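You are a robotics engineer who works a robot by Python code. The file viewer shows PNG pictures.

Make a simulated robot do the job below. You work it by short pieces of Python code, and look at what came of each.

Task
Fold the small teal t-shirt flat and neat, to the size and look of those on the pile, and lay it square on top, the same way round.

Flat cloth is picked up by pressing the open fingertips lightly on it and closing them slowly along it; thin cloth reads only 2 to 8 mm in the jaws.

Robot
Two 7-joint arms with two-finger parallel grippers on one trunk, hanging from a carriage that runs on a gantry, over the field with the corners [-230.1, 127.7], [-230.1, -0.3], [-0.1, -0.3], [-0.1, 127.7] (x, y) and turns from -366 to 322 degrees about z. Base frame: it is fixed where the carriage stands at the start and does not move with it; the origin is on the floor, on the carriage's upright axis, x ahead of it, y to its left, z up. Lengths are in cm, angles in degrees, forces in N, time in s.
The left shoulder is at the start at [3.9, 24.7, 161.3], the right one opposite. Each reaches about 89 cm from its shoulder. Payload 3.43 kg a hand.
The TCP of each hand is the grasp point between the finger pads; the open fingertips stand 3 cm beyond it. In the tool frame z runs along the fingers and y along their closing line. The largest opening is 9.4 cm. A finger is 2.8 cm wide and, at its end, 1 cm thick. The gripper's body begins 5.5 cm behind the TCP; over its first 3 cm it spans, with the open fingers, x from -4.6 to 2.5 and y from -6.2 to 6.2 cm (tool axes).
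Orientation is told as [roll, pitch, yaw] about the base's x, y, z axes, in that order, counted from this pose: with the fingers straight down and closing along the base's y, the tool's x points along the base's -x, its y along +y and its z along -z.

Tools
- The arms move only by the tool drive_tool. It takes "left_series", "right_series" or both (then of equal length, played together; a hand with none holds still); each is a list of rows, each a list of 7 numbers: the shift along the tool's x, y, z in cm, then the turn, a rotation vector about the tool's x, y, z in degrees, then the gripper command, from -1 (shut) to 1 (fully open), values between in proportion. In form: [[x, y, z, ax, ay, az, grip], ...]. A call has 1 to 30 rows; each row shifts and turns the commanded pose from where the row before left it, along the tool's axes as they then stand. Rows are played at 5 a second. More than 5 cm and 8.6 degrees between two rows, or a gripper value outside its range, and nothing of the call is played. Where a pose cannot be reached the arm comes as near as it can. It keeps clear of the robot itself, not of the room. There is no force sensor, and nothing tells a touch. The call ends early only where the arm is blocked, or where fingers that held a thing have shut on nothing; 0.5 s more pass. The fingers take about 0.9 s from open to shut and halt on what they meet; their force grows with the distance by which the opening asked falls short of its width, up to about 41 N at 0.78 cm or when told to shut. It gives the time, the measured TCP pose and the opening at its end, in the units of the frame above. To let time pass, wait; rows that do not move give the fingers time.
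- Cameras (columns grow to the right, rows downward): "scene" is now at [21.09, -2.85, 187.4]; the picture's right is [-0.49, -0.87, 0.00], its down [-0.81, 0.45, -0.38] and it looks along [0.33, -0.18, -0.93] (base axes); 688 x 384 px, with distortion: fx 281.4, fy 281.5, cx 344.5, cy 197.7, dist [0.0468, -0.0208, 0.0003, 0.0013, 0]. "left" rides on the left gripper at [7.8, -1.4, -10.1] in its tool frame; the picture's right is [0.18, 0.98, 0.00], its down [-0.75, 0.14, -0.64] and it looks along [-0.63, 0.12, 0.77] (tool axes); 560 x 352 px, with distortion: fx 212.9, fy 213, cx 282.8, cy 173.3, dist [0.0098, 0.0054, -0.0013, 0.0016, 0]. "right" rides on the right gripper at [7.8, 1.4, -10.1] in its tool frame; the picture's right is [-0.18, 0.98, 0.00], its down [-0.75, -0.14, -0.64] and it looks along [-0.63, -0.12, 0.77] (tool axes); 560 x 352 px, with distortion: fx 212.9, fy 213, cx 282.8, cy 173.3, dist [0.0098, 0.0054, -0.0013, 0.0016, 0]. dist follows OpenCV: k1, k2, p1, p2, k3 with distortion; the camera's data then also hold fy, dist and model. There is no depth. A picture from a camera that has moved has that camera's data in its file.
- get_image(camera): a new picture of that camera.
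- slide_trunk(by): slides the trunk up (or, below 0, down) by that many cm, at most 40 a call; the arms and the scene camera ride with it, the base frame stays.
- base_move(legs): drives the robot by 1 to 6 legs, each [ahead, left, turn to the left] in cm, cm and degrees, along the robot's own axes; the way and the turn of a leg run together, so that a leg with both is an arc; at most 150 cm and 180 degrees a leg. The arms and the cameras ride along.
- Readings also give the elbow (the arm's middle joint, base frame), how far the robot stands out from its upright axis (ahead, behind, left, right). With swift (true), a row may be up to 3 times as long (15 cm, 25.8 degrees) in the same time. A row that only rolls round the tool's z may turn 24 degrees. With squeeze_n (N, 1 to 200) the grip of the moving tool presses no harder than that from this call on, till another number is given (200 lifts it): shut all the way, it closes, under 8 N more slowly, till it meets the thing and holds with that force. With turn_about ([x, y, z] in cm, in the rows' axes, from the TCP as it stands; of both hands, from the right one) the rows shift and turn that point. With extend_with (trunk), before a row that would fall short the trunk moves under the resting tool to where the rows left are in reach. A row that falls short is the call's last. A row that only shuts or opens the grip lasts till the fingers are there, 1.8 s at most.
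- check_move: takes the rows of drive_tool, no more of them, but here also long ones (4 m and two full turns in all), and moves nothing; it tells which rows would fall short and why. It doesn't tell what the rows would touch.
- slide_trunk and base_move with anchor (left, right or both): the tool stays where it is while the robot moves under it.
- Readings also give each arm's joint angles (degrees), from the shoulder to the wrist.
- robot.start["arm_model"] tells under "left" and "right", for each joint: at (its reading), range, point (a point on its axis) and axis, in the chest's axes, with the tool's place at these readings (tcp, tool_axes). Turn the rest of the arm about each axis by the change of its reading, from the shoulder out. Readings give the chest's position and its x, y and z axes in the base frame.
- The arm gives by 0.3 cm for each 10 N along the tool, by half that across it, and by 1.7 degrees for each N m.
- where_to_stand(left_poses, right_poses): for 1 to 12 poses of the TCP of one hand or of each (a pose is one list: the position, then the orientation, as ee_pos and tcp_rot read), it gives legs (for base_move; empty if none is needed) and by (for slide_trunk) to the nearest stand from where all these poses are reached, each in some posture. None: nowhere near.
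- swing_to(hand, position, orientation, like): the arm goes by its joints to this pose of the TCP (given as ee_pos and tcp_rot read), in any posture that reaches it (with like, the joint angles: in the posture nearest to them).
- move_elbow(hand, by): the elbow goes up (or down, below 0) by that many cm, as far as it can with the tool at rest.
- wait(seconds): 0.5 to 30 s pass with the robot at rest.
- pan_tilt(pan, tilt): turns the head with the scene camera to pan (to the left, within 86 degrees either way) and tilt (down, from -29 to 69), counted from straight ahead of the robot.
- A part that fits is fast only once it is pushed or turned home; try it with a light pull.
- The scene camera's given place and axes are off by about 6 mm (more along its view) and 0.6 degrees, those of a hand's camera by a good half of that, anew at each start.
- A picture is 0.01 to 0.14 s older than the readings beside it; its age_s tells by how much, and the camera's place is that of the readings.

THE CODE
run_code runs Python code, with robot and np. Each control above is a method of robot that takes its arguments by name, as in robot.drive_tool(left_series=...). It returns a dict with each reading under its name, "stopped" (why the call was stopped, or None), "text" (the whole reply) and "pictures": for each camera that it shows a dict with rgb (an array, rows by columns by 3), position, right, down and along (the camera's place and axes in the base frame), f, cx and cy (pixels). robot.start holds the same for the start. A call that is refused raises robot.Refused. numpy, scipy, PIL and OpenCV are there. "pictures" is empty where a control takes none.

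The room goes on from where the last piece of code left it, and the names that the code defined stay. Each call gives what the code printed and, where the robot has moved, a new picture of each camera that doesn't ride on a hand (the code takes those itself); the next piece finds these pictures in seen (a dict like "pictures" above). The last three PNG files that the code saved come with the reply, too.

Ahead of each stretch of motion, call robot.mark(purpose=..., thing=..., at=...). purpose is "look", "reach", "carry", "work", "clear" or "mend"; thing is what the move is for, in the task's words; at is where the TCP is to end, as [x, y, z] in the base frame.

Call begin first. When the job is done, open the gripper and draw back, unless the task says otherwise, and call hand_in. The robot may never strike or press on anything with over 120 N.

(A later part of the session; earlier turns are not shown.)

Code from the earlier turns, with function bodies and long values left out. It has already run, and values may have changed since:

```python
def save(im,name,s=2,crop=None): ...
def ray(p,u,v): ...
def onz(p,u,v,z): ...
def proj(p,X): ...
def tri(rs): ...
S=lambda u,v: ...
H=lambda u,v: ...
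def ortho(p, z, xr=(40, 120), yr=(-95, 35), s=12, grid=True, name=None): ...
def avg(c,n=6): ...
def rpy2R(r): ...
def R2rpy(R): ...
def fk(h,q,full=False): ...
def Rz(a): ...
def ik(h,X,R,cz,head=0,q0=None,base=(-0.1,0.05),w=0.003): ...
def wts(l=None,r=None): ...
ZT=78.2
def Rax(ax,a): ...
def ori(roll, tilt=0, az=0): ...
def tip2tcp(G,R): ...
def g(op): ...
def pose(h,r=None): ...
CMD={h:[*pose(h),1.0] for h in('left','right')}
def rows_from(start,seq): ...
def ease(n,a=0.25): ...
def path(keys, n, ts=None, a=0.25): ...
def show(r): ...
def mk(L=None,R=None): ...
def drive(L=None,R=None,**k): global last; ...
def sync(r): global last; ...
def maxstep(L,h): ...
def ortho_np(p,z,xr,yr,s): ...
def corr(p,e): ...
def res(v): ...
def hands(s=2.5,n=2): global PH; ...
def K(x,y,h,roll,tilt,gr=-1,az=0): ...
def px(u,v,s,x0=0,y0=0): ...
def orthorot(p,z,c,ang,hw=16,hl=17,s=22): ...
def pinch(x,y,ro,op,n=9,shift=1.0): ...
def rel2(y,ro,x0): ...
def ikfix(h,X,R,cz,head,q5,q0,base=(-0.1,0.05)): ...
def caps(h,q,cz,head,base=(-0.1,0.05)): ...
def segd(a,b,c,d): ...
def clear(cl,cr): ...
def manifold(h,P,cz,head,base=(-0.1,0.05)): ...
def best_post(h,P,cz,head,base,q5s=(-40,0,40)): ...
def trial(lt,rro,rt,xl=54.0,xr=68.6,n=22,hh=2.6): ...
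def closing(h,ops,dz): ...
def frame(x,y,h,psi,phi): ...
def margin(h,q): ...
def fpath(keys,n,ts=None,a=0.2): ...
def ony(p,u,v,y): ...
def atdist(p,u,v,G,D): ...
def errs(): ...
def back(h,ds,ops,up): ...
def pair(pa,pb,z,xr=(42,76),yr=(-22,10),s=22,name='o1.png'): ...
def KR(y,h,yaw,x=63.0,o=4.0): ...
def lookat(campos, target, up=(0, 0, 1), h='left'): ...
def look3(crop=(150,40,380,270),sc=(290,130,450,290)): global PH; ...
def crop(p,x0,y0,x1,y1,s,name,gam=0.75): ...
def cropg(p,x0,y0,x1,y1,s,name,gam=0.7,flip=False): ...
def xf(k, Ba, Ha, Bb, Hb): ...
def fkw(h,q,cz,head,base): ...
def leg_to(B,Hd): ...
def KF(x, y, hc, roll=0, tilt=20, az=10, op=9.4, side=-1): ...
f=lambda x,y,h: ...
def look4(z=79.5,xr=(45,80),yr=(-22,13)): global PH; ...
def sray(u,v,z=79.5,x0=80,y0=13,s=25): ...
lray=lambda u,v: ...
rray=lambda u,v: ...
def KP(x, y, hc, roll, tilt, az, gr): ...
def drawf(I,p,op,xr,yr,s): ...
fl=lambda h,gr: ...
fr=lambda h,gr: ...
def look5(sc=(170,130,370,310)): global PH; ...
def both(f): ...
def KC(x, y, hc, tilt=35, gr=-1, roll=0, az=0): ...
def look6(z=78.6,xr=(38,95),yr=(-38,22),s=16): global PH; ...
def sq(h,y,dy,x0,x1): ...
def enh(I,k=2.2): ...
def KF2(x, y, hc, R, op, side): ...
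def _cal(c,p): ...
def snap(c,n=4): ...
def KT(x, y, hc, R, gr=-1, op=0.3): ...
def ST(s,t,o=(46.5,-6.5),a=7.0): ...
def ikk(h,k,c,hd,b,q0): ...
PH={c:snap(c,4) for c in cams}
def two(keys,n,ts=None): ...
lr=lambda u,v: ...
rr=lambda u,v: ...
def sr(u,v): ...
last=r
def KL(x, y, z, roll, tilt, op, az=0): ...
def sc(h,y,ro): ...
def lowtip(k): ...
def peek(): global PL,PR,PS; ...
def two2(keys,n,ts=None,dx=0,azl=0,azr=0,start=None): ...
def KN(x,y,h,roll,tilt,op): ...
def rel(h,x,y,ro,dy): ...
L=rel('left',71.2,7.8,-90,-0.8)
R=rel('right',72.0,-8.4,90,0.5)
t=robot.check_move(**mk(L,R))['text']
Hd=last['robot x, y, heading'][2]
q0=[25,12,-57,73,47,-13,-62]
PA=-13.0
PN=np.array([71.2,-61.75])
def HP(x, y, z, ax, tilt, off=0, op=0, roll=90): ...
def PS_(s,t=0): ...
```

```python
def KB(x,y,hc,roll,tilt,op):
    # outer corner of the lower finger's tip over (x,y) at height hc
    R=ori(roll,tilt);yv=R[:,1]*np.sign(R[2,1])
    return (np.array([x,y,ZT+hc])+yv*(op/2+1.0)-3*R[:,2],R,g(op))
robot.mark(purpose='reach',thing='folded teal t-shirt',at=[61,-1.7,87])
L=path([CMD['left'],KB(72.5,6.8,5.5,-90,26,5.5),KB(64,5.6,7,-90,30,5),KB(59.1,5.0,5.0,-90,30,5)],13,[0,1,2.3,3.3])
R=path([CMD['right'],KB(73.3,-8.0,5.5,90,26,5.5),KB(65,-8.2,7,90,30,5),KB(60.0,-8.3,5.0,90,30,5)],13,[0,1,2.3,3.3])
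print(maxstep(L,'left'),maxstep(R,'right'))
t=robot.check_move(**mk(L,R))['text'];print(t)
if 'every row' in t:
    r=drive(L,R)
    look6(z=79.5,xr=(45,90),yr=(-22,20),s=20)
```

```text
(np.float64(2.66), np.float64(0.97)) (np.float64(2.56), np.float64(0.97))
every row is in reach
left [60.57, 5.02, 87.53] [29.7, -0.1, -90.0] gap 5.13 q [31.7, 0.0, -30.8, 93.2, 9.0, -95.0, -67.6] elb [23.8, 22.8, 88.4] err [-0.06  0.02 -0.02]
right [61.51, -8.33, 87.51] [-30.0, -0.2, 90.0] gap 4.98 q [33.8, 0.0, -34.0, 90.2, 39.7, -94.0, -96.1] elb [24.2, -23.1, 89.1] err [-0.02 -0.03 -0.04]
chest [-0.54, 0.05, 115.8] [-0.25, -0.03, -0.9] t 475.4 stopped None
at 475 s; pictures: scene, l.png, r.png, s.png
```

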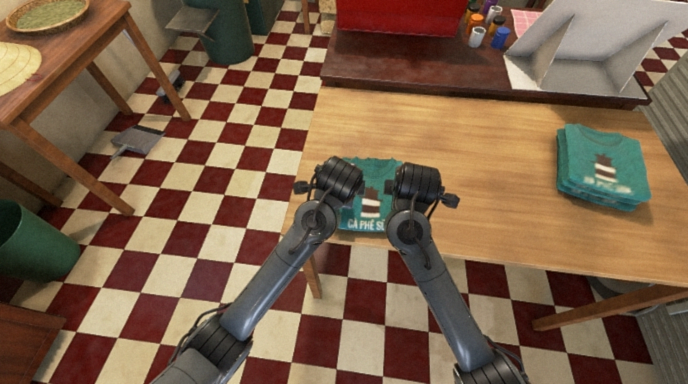

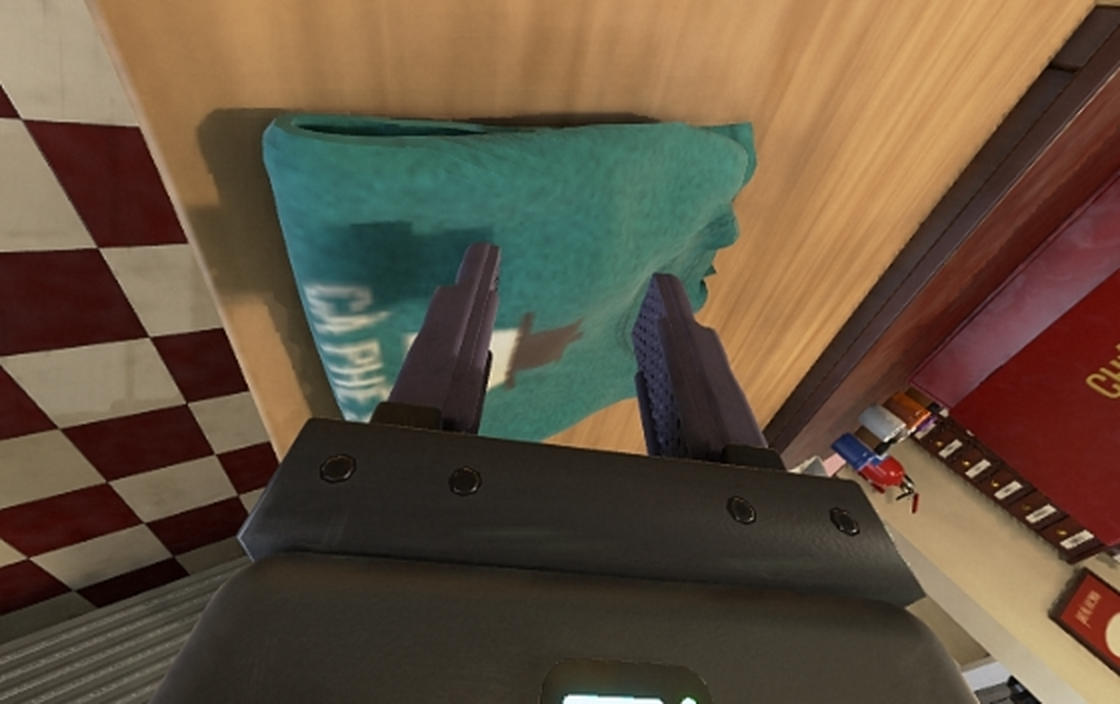

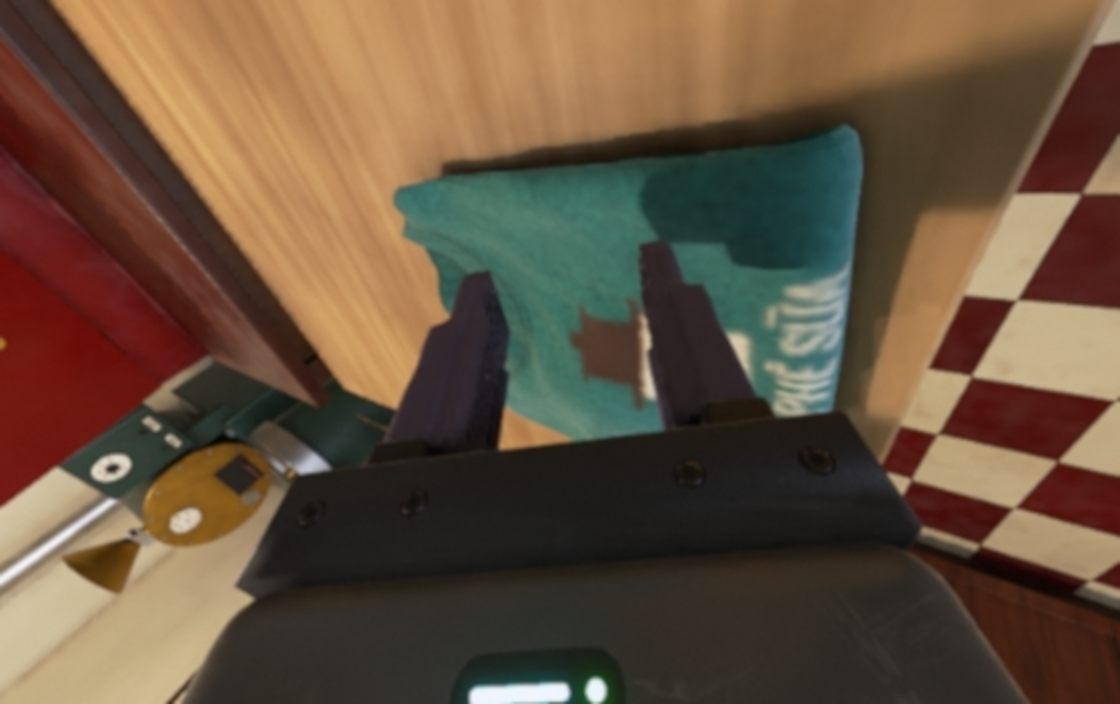

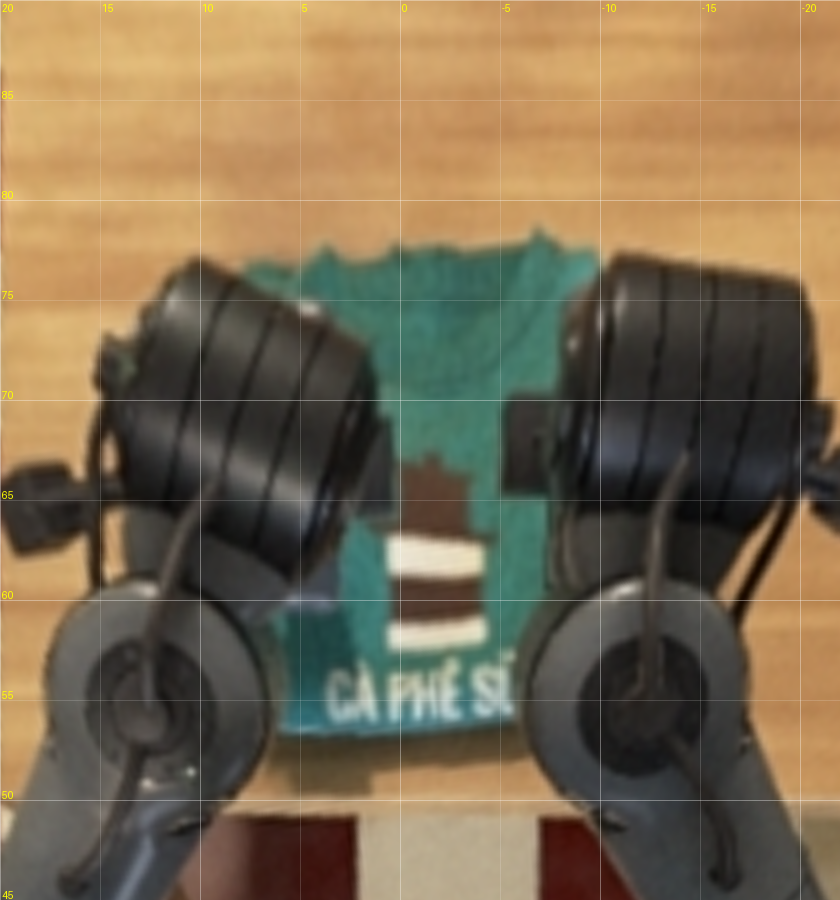

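```python
sr=lambda u,v: sray(u,v,79.5,90,20,20)
lr=lambda u,v: ray(PH['left'],u/2,v/2)
rr=lambda u,v: ray(PH['right'],u/2,v/2)
for n,rs in dict(lidtip=[lr(582,322),rr(570,340),sr(433,453)],rimL=[lr(530,313),rr(637,408),sr(372,525)],rimR=[lr(510,388),rr(631,300),sr(493,537)],cupBL=[lr(405,335),sr(388,650)],Ctop=[lr(372,290),sr(335,668)],Cbot=[lr(308,287),sr(333,717)],
    neckL=[lr(737,240),sr(326,243)],neckR=[rr(403,235),sr(540,226)]).items():
    X,e=tri(rs);print(n,X.round(1),e)
a=enh(orthorot(PH['scene'],82.75,(82.7,-64.4),-13),1.2)
a.save('s.png')
```

```text
lidtip [66.9 -1.3 80.3] [0.21, 0.16, 0.3]
rimL [62.5  1.4 81.7] [0.14, 0.04, 0.12]
rimR [62.7 -4.7 80.5] [0.16, 0.08, 0.19]
cupBL [57.2  0.5 80.5] [0.18, 0.18]
Ctop [56.1  3.1 80.7] [0.13, 0.13]
Cbot [54.   3.2 80.1] [0.18, 0.18]
neckL [76.4  3.6 81.1] [0.06, 0.06]
neckR [78.  -6.9 80.2] [0.06, 0.06]
at 475 s; pictures: s.png
```

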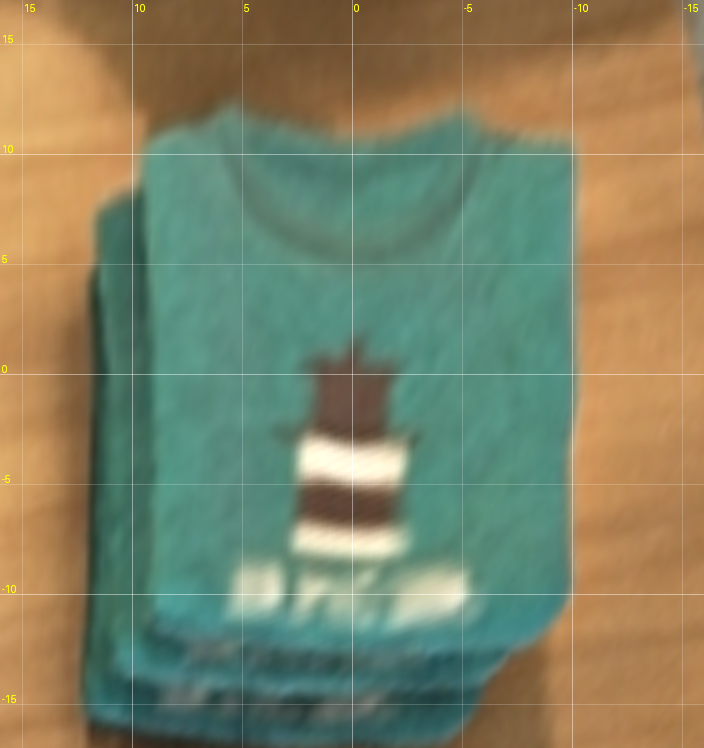

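```python
robot.mark(purpose='reach',thing='folded teal t-shirt',at=[60.3,-1.7,83])
L=path([CMD['left'],KB(59.2,5.2,0.45,-90,32,4)],7)
R=path([CMD['right'],KB(60.0,-8.3,0.45,90,32,4)],7)
L2=path([L[-1],KB(51.0,5.2,0.45,-90,32,4)],12)
R2=path([R[-1],KB(51.5,-8.3,0.45,90,32,4)],12)
t=robot.check_move(**mk(L+L2,R+R2))['text'];print(t)
if 'every row' in t:
    r=drive(L,R)
    look6(z=79.5,xr=(45,90),yr=(-22,20),s=20)
```

```text
every row is in reach
left [60.2, 5.12, 82.97] [32.0, -0.3, -90.0] gap 4.1 q [27.5, 2.5, -33.3, 92.3, 9.4, -87.2, -65.3] elb [21.7, 24.2, 86.99] err [ 0.05 -0.08  0.19]
right [61.0, -8.33, 82.93] [-31.9, -0.1, 90.0] gap 3.95 q [27.9, -1.9, -32.6, 88.8, 42.7, -85.0, -100.6] elb [21.4, -22.0, 87.3] err [ 0.05 -0.03  0.15]
chest [-0.48, 0.07, 115.88] [-0.25, -0.03, -0.9] t 477.2 stopped None
at 477 s; pictures: scene, l.png, r.png, s.png
```

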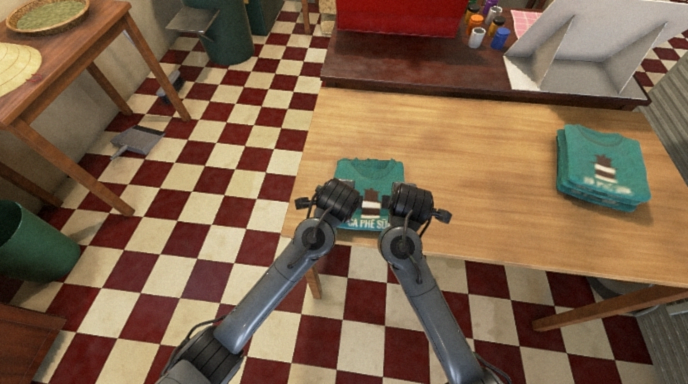

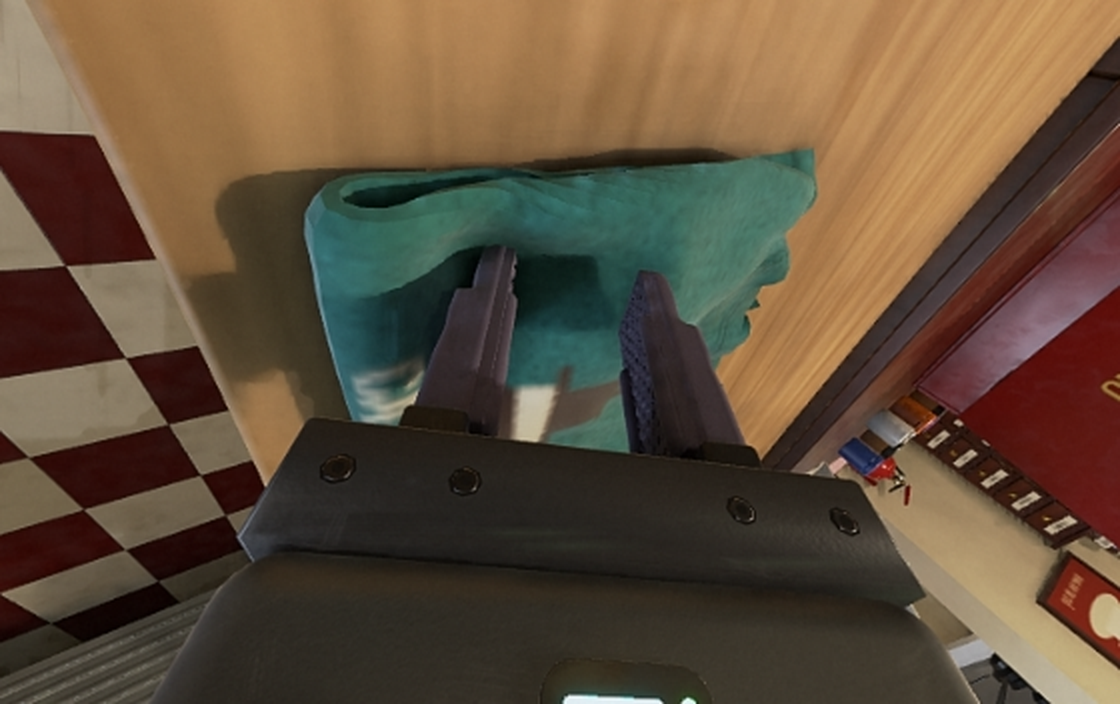

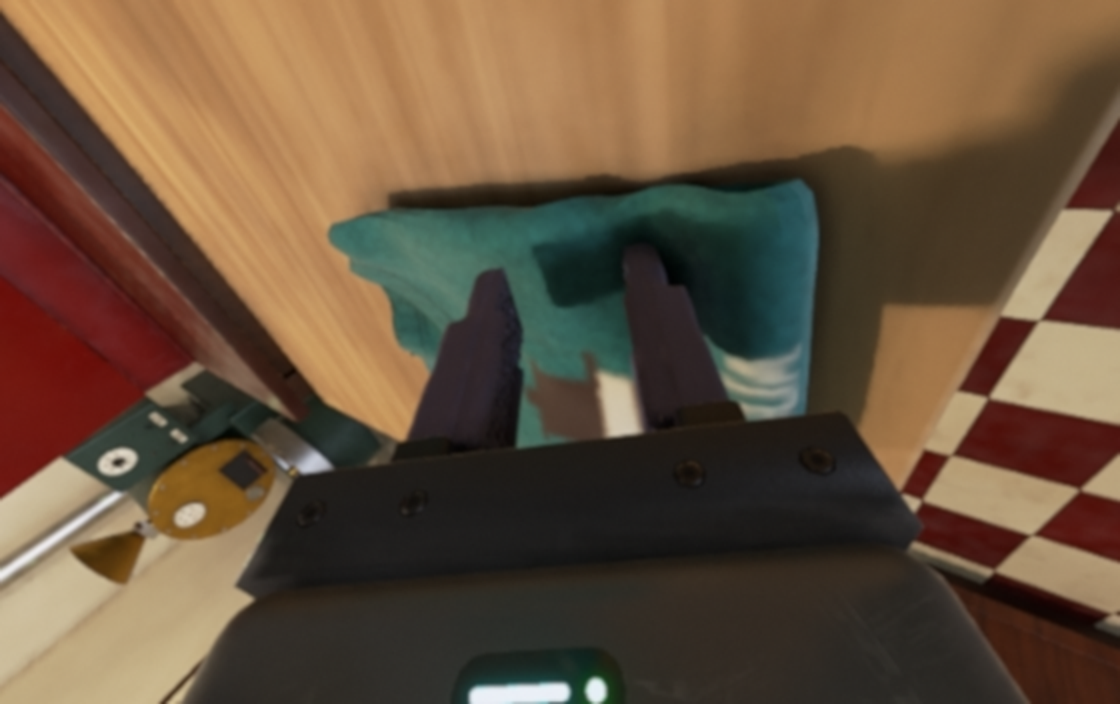

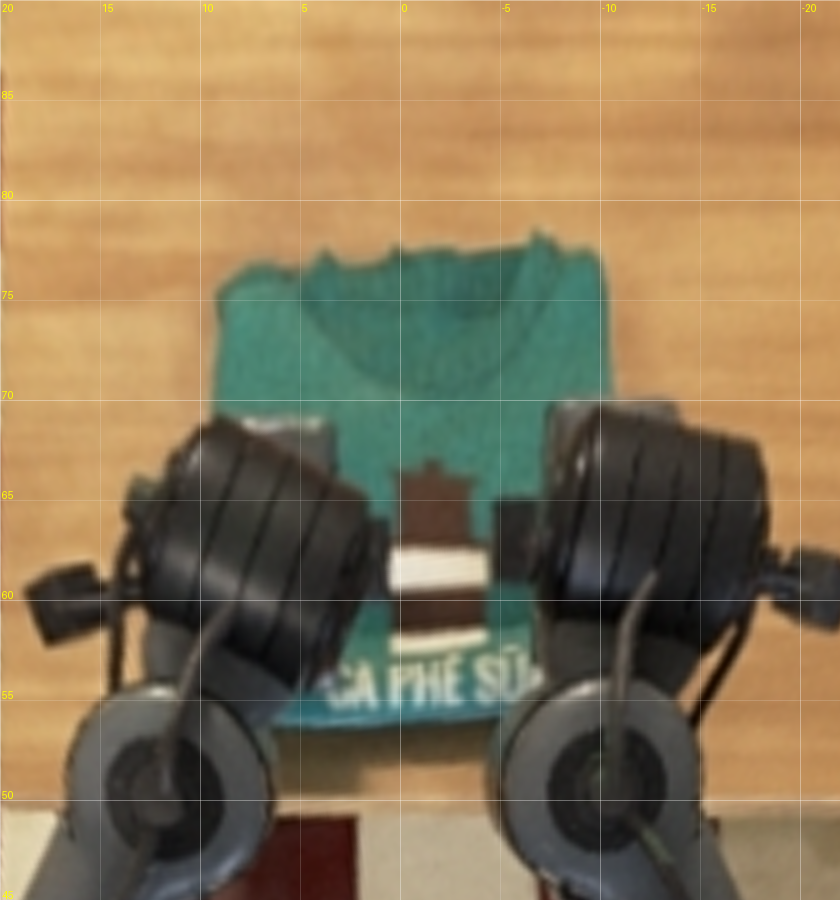

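```python
robot.mark(purpose='carry',thing='folded teal t-shirt',at=[52.2,-1.6,82.9])
L=path([CMD['left'],KB(51.1,5.2,0.52,-90,32,4)],12)
R=path([CMD['right'],KB(51.7,-8.3,0.5,90,32,4)],12)
r=drive(L,R)
look6(z=79.5,xr=(38,83),yr=(-22,20),s=20)
```

```text
left [52.09, 5.15, 83.01] [32.1, -0.3, -90.0] gap 4.1 q [22.3, 11.4, -44.0, 108.1, 19.8, -93.5, -63.8] elb [18.7, 29.0, 85.6] err [ 0.04 -0.05  0.16]
right [52.72, -8.32, 82.99] [-32.0, -0.1, 90.0] gap 3.95 q [24.6, 11.6, -47.7, 106.2, 49.0, -93.5, -90.7] elb [19.0, -29.4, 86.2] err [ 0.07 -0.02  0.16]
chest [-0.47, 0.06, 115.88] [-0.25, -0.03, -0.9] t 480.1 stopped None
at 480 s; pictures: scene, l.png, r.png, s.png
```

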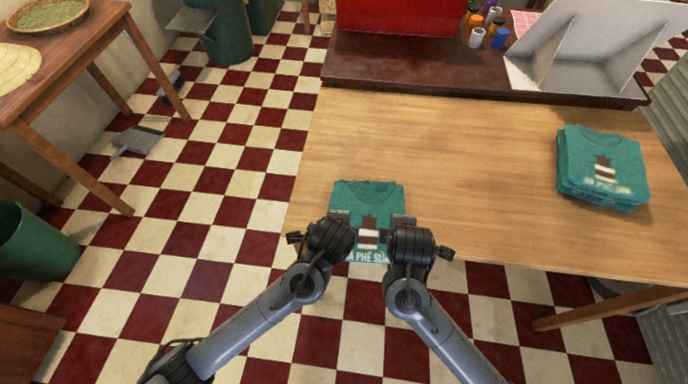

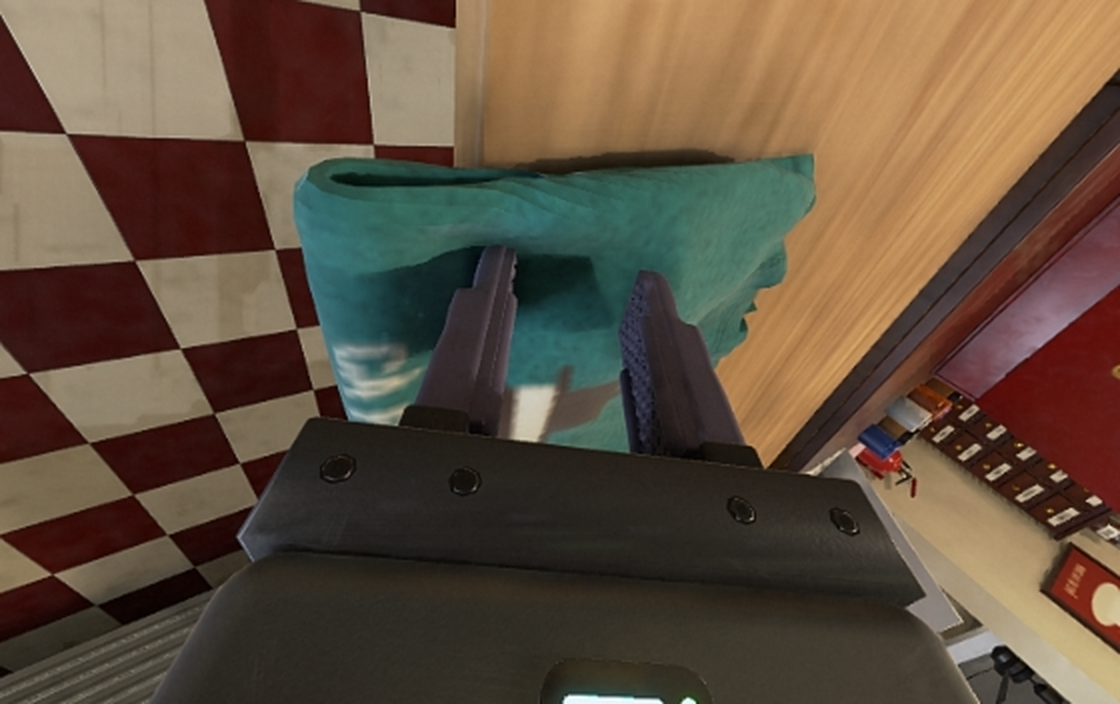

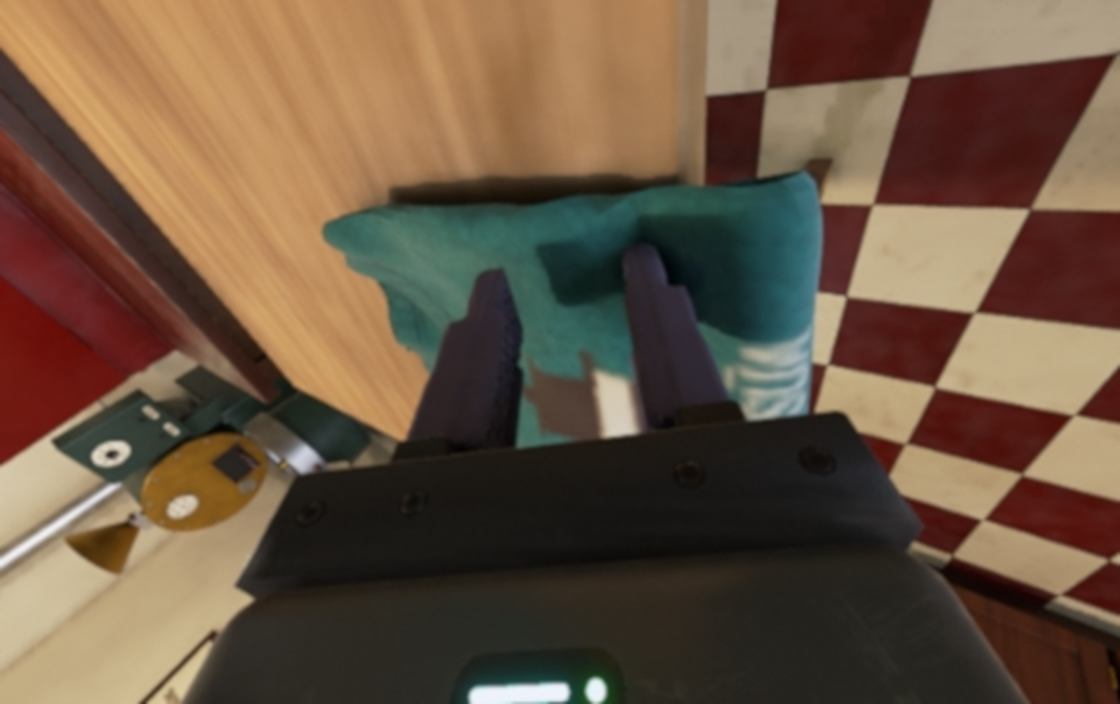

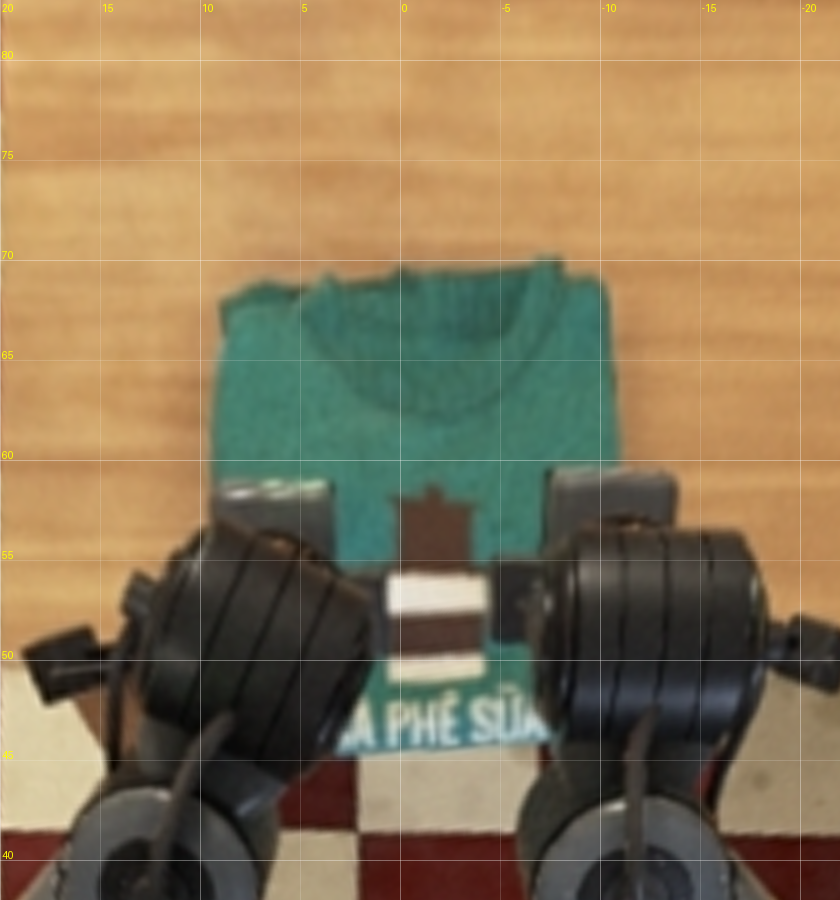

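```python
robot.mark(purpose='reach',thing='fold edge of the teal t-shirt',at=[39.5,0,78])
L=path([CMD['left'],KB(50.6,6.5,5.0,-90,38,5),KB(48,16,8,-90,50,7),KB(47,23,8,-90,55,7)],11,[0,1,2.2,3])
R=path([CMD['right'],KB(51.3,-8.0,4.2,90,40,5),KB(50.3,-5,5.5,90,62,7)],11,[0,1,2.6])
print(maxstep(L,'left'),maxstep(R,'right'))
t=robot.check_move(**mk(L,R))['text'];print(t)
if 'every row' in t:
    r=drive(L,R)
    r=robot.base_move(legs=[[-10,0,0]]);sync(r);show(r)
    look6(z=79.5,xr=(38,83),yr=(-22,20),s=20)
```

```text
(np.float64(3.53), np.float64(3.36)) (np.float64(1.34), np.float64(4.0))
every row is in reach
left [47.12, 22.96, 91.6] [55.1, 0.0, -90.1] gap 6.99 q [-7.0, 13.8, -11.4, 138.1, 16.4, -74.8, -88.1] elb [2.9, 32.1, 82.7] err [-0.   -0.04 -0.01]
right [49.75, -5.02, 89.11] [-62.0, -0.2, 90.1] gap 6.95 q [73.9, 25.4, -117.4, 118.1, 62.3, -88.9, -37.9] elb [33.2, -37.0, 105.7] err [-0.01 -0.02  0.03]
chest [-0.54, 0.05, 115.87] [-0.25, -0.03, -0.9] t 483.1 stopped None
left [37.1, 23.06, 91.61] [55.1, 0.0, -90.0] gap 6.99 q [-6.9, 14.2, -11.7, 138.1, 16.7, -74.9, -87.8] elb [-7.1, 32.5, 82.7] err [0. 0. 0.]
right [39.77, -4.9, 89.13] [-62.0, -0.2, 90.1] gap 6.95 q [73.8, 25.4, -117.3, 118.1, 62.3, -88.9, -38.0] elb [23.1, -36.9, 105.6] err [0. 0. 0.]
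chest [-10.53, 0.17, 115.87] [-10.26, 0.37, -0.9] t 484.9 stopped None
at 485 s; pictures: scene, l.png, r.png, s.png
```

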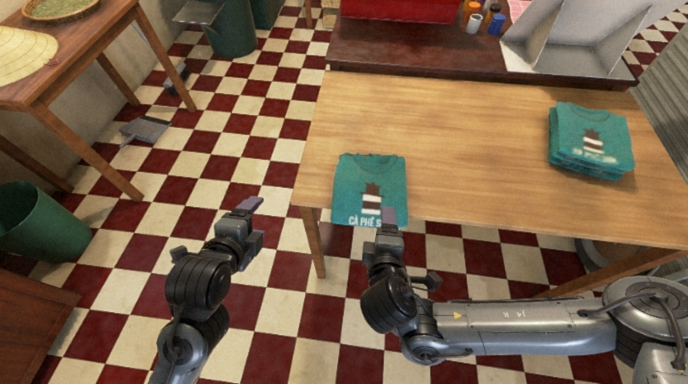

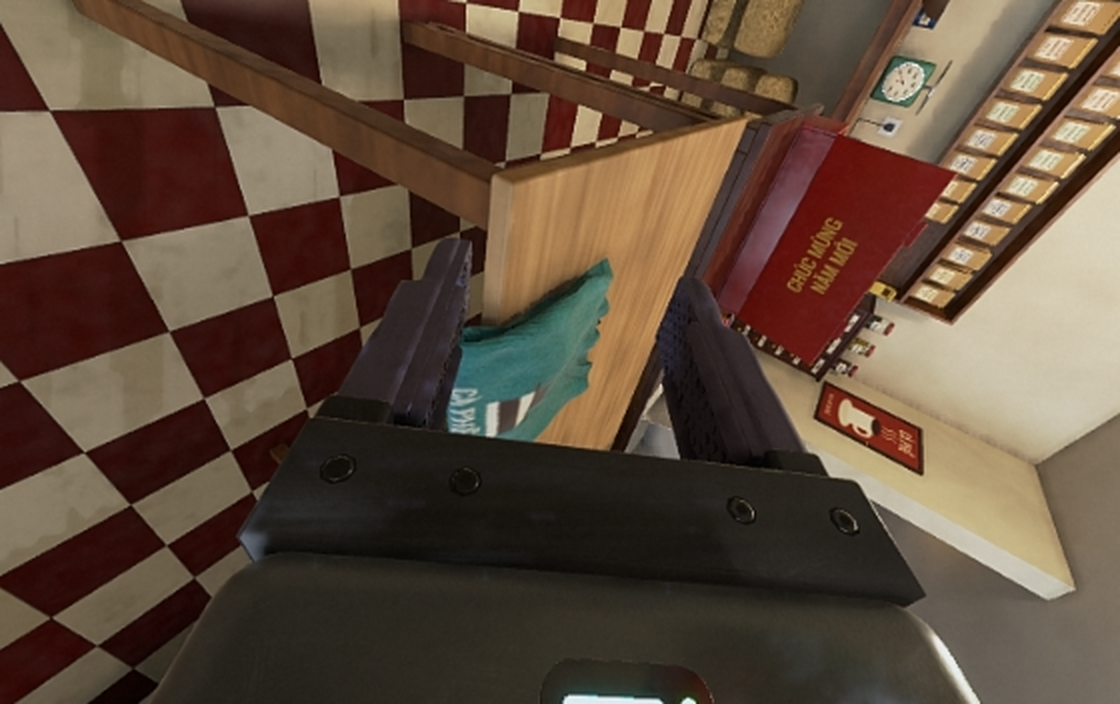

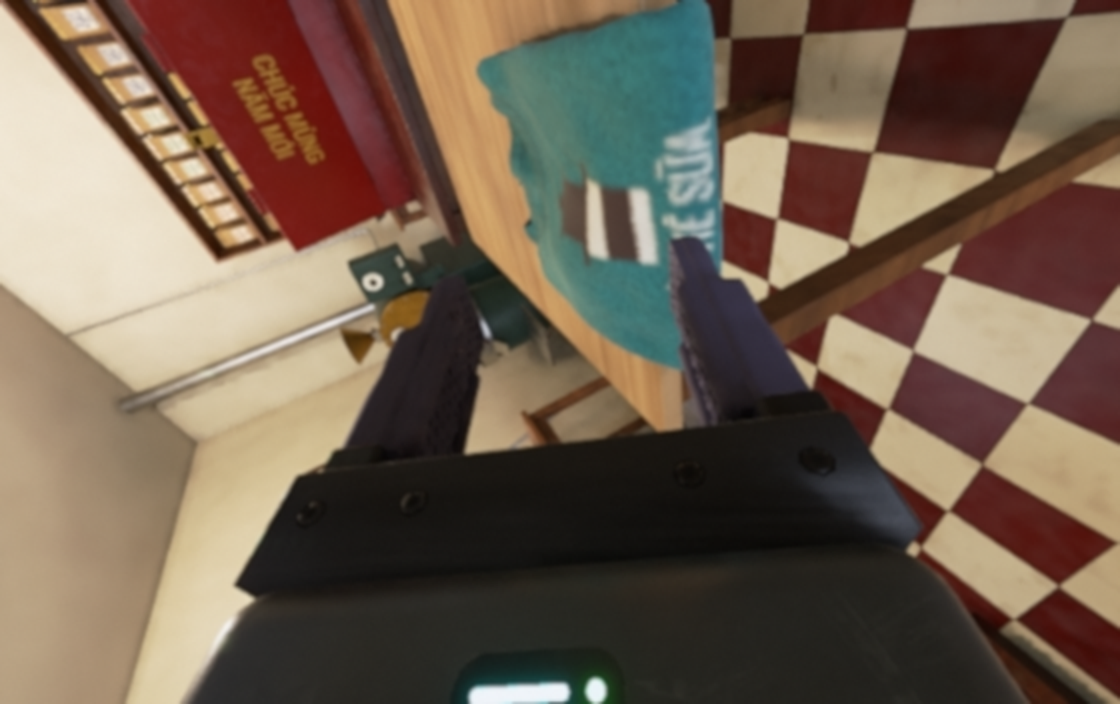

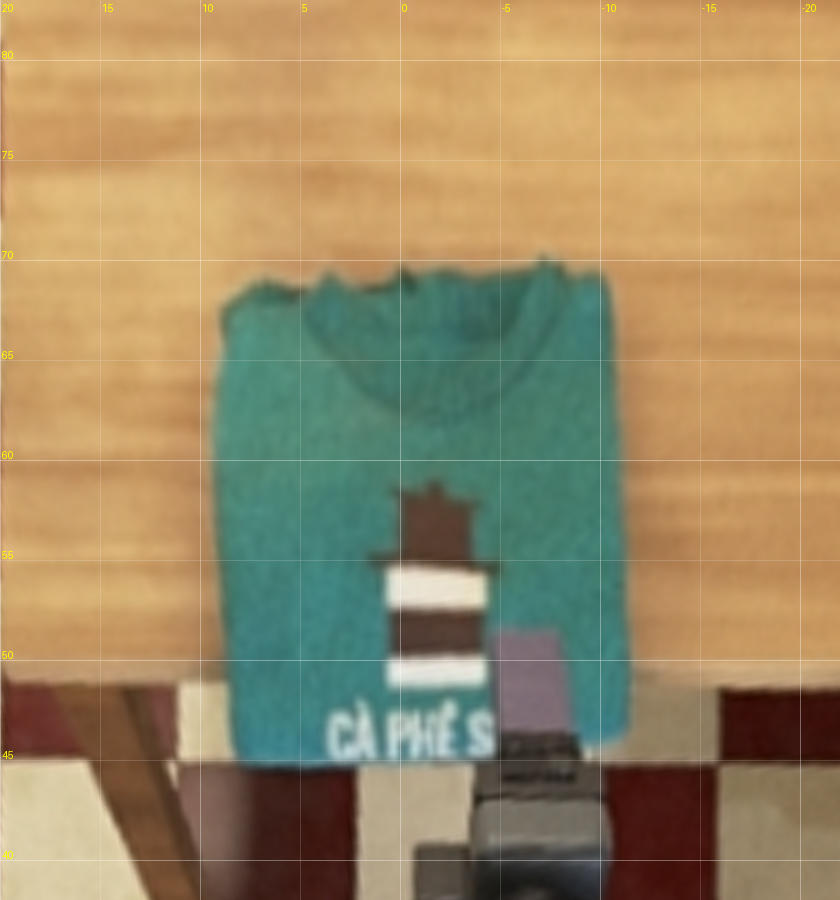

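```python
AX,OFF=3.3,-12
pre=HP(42.3,-0.2,74.3,AX,96,OFF,7.6)
inn=HP(49.3,-1.3,74.8,AX,98,OFF,7.6)
cl=HP(49.4,-1.3,77.8,AX,95,OFF,0)
R1=path([CMD['right'],HP(41.5,-2,79,AX,80,OFF*0.6,7.6),pre],10)
R2=path([pre,inn],5);R3=path([inn,cl],4)
R4=path([cl,HP(51,-2,88,AX,65,OFF),HP(56,-4,103,AX,35,OFF)],11)
print(maxstep(R1,'right'))
print(robot.check_move(**mk(None,R1+R2+R3+R4))['text'])
q=np.array(last['right_joint angles']);B=tuple(last['robot x, y, heading'][:2])
for k in (R1+R2+R3+R4)[::3]:
    q,e,a=ik('right',k[0],k[1],115.9,Hd,q,B);print(q.round(0).astype(int).tolist(),round(e,2))
```

```text
(np.float64(1.69), np.float64(4.58))
every row is in reach
[78, 23, -124, 118, 63, -90, -32] 0.0
[90, 3, -146, 109, 48, -100, 8] 0.0
[83, -4, -146, 97, 17, -108, 39] 0.0
[75, -8, -146, 86, 4, -112, 52] 0.0
[76, -8, -146, 80, 2, -107, 54] 0.0
[76, -7, -146, 76, 1, -103, 55] 0.0
[76, -6, -144, 76, 1, -100, 54] 0.0
[80, 6, -128, 91, -4, -94, 42] 0.0
[60, 19, -78, 101, -21, -89, 7] 0.0
[48, -2, -33, 92, -26, -105, -35] 0.0
at 485 s; pictures: scene
```

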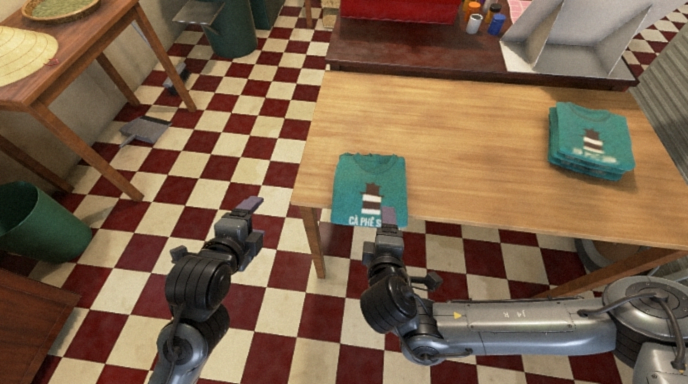

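```python
robot.mark(purpose='reach',thing='fold edge of the teal t-shirt',at=list(map(float,pre[0].round(1))))
r=drive(None,R1)
look6(z=79,xr=(36,72),yr=(-20,18),s=22)
```

```text
left [37.02, 23.06, 91.58] [55.0, 0.0, -90.0] gap 6.99 q [-7.0, 14.2, -11.8, 138.1, 16.9, -74.7, -88.0] elb [-7.2, 32.4, 82.8] err [-0.08  0.   -0.03]
right [38.82, 0.23, 77.81] [-95.9, -1.3, 81.5] gap 7.49 q [75.4, -8.9, -147.0, 85.5, 7.0, -112.0, 50.2] elb [24.7, -17.9, 105.0] err [-0.13 -0.    0.04]
chest [-10.6, 0.17, 115.93] [-10.28, 0.37, -0.9] t 487.1 stopped None
at 487 s; pictures: scene, l.png, r.png, s.png
```

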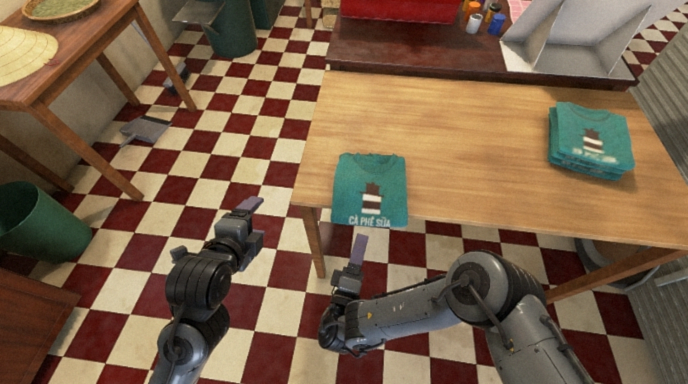

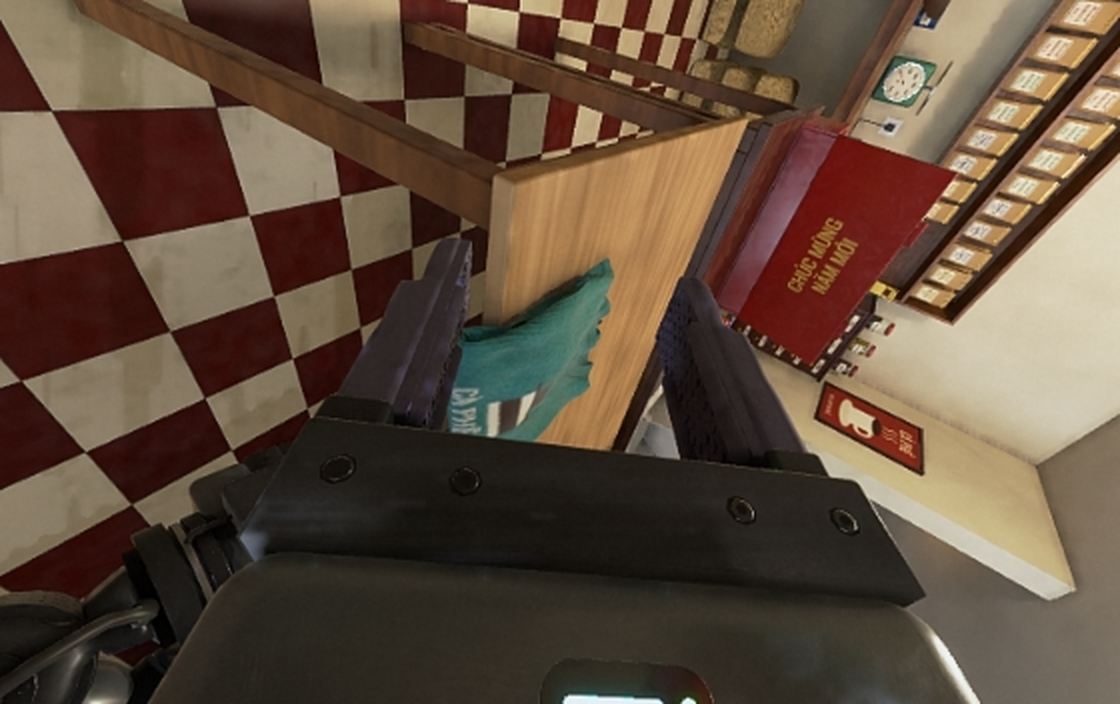

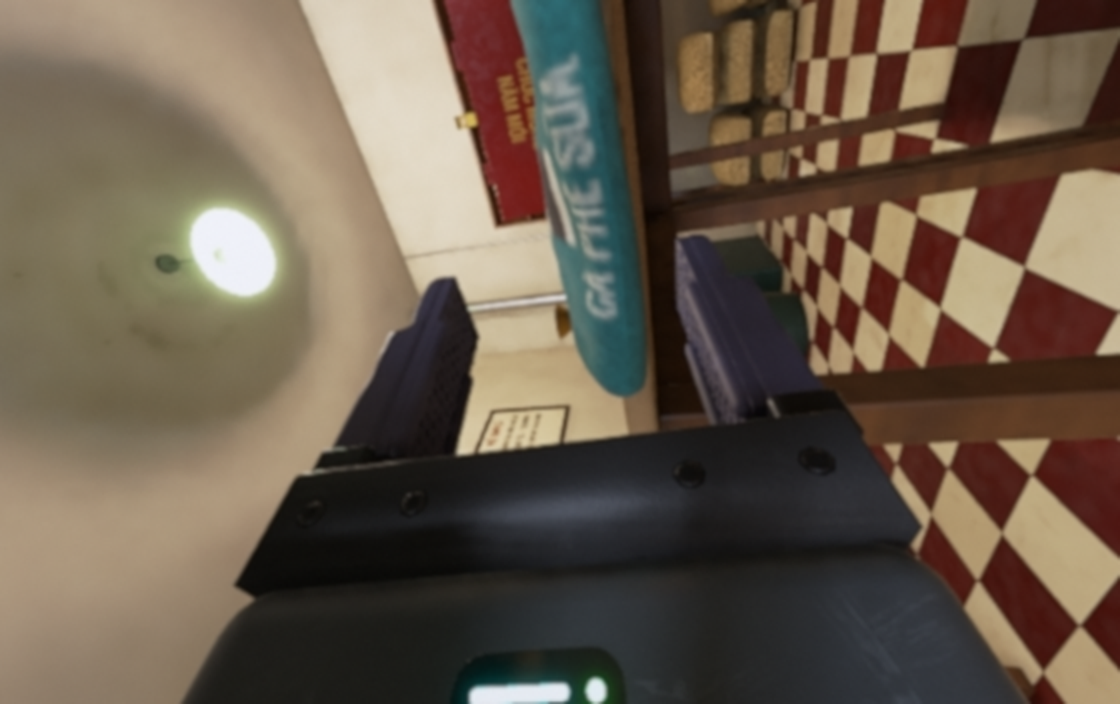

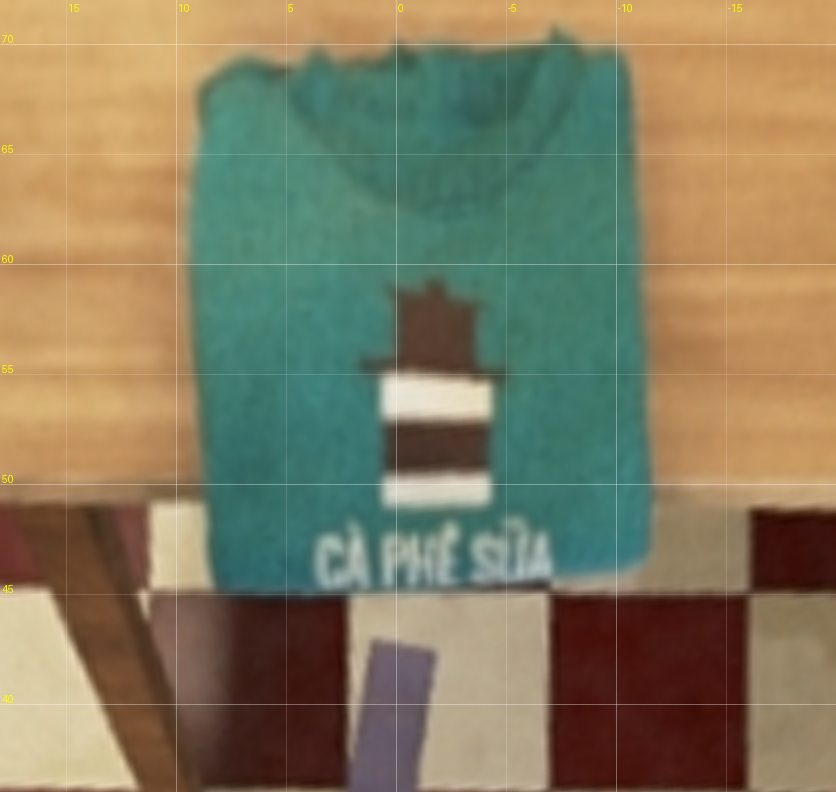

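```python
for u,v in [(630,200),(610,60),(550,200),(640,300)]:
    o,d=ray(PH['right'],u/2,v/2);print([(o+d*(x-o[0])/d[0]).round(1).tolist() for x in (46,47,48)])
inn=HP(49.25,-1.3,75.0,AX,97,OFF,7.2)
mid=HP(49.35,-1.3,77.4,AX,97,OFF,3.6)
cl=HP(49.35,-1.3,78.1,AX,95,OFF,0)
R=path([CMD['right'],inn],7)
R+=path([inn,mid,cl],9,[0,1,2]);R+=[R[-1]]*2
robot.mark(purpose='reach',thing='fold edge of the teal t-shirt',at=list(map(float,cl[0].round(1))))
t=robot.check_move(**mk(None,R))['text'];print(t)
if 'every row' in t:
    r=drive(None,R)
    look6(z=79,xr=(36,72),yr=(-20,18),s=22)
```

```text
[[46.0, -1.9, 75.6], [47.0, -1.6, 75.6], [48.0, -1.4, 75.7]]
[[46.0, -6.8, 75.8], [47.0, -6.8, 75.8], [48.0, -6.8, 75.9]]
[[46.0, -2.4, 78.9], [47.0, -2.2, 79.1], [48.0, -2.0, 79.4]]
[[46.0, 2.7, 75.7], [47.0, 3.2, 75.7], [48.0, 3.7, 75.7]]
every row is in reach
left [37.03, 23.06, 91.59] [55.0, 0.0, -90.0] gap 6.99 q [-6.9, 14.2, -11.8, 138.1, 17.0, -74.9, -88.0] elb [-7.1, 32.5, 82.7] err [-0.07  0.   -0.02]
right [46.34, -0.86, 77.84] [-95.0, -1.2, 81.4] gap 0.68 q [76.0, -6.2, -144.0, 76.4, 1.2, -100.1, 53.6] elb [25.1, -19.4, 105.3] err [-0.06 -0.01 -0.  ]
chest [-10.59, 0.18, 115.85] [-10.28, 0.37, -0.9] t 490.8 stopped None
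at 491 s; pictures: scene, l.png, r.png, s.png
```

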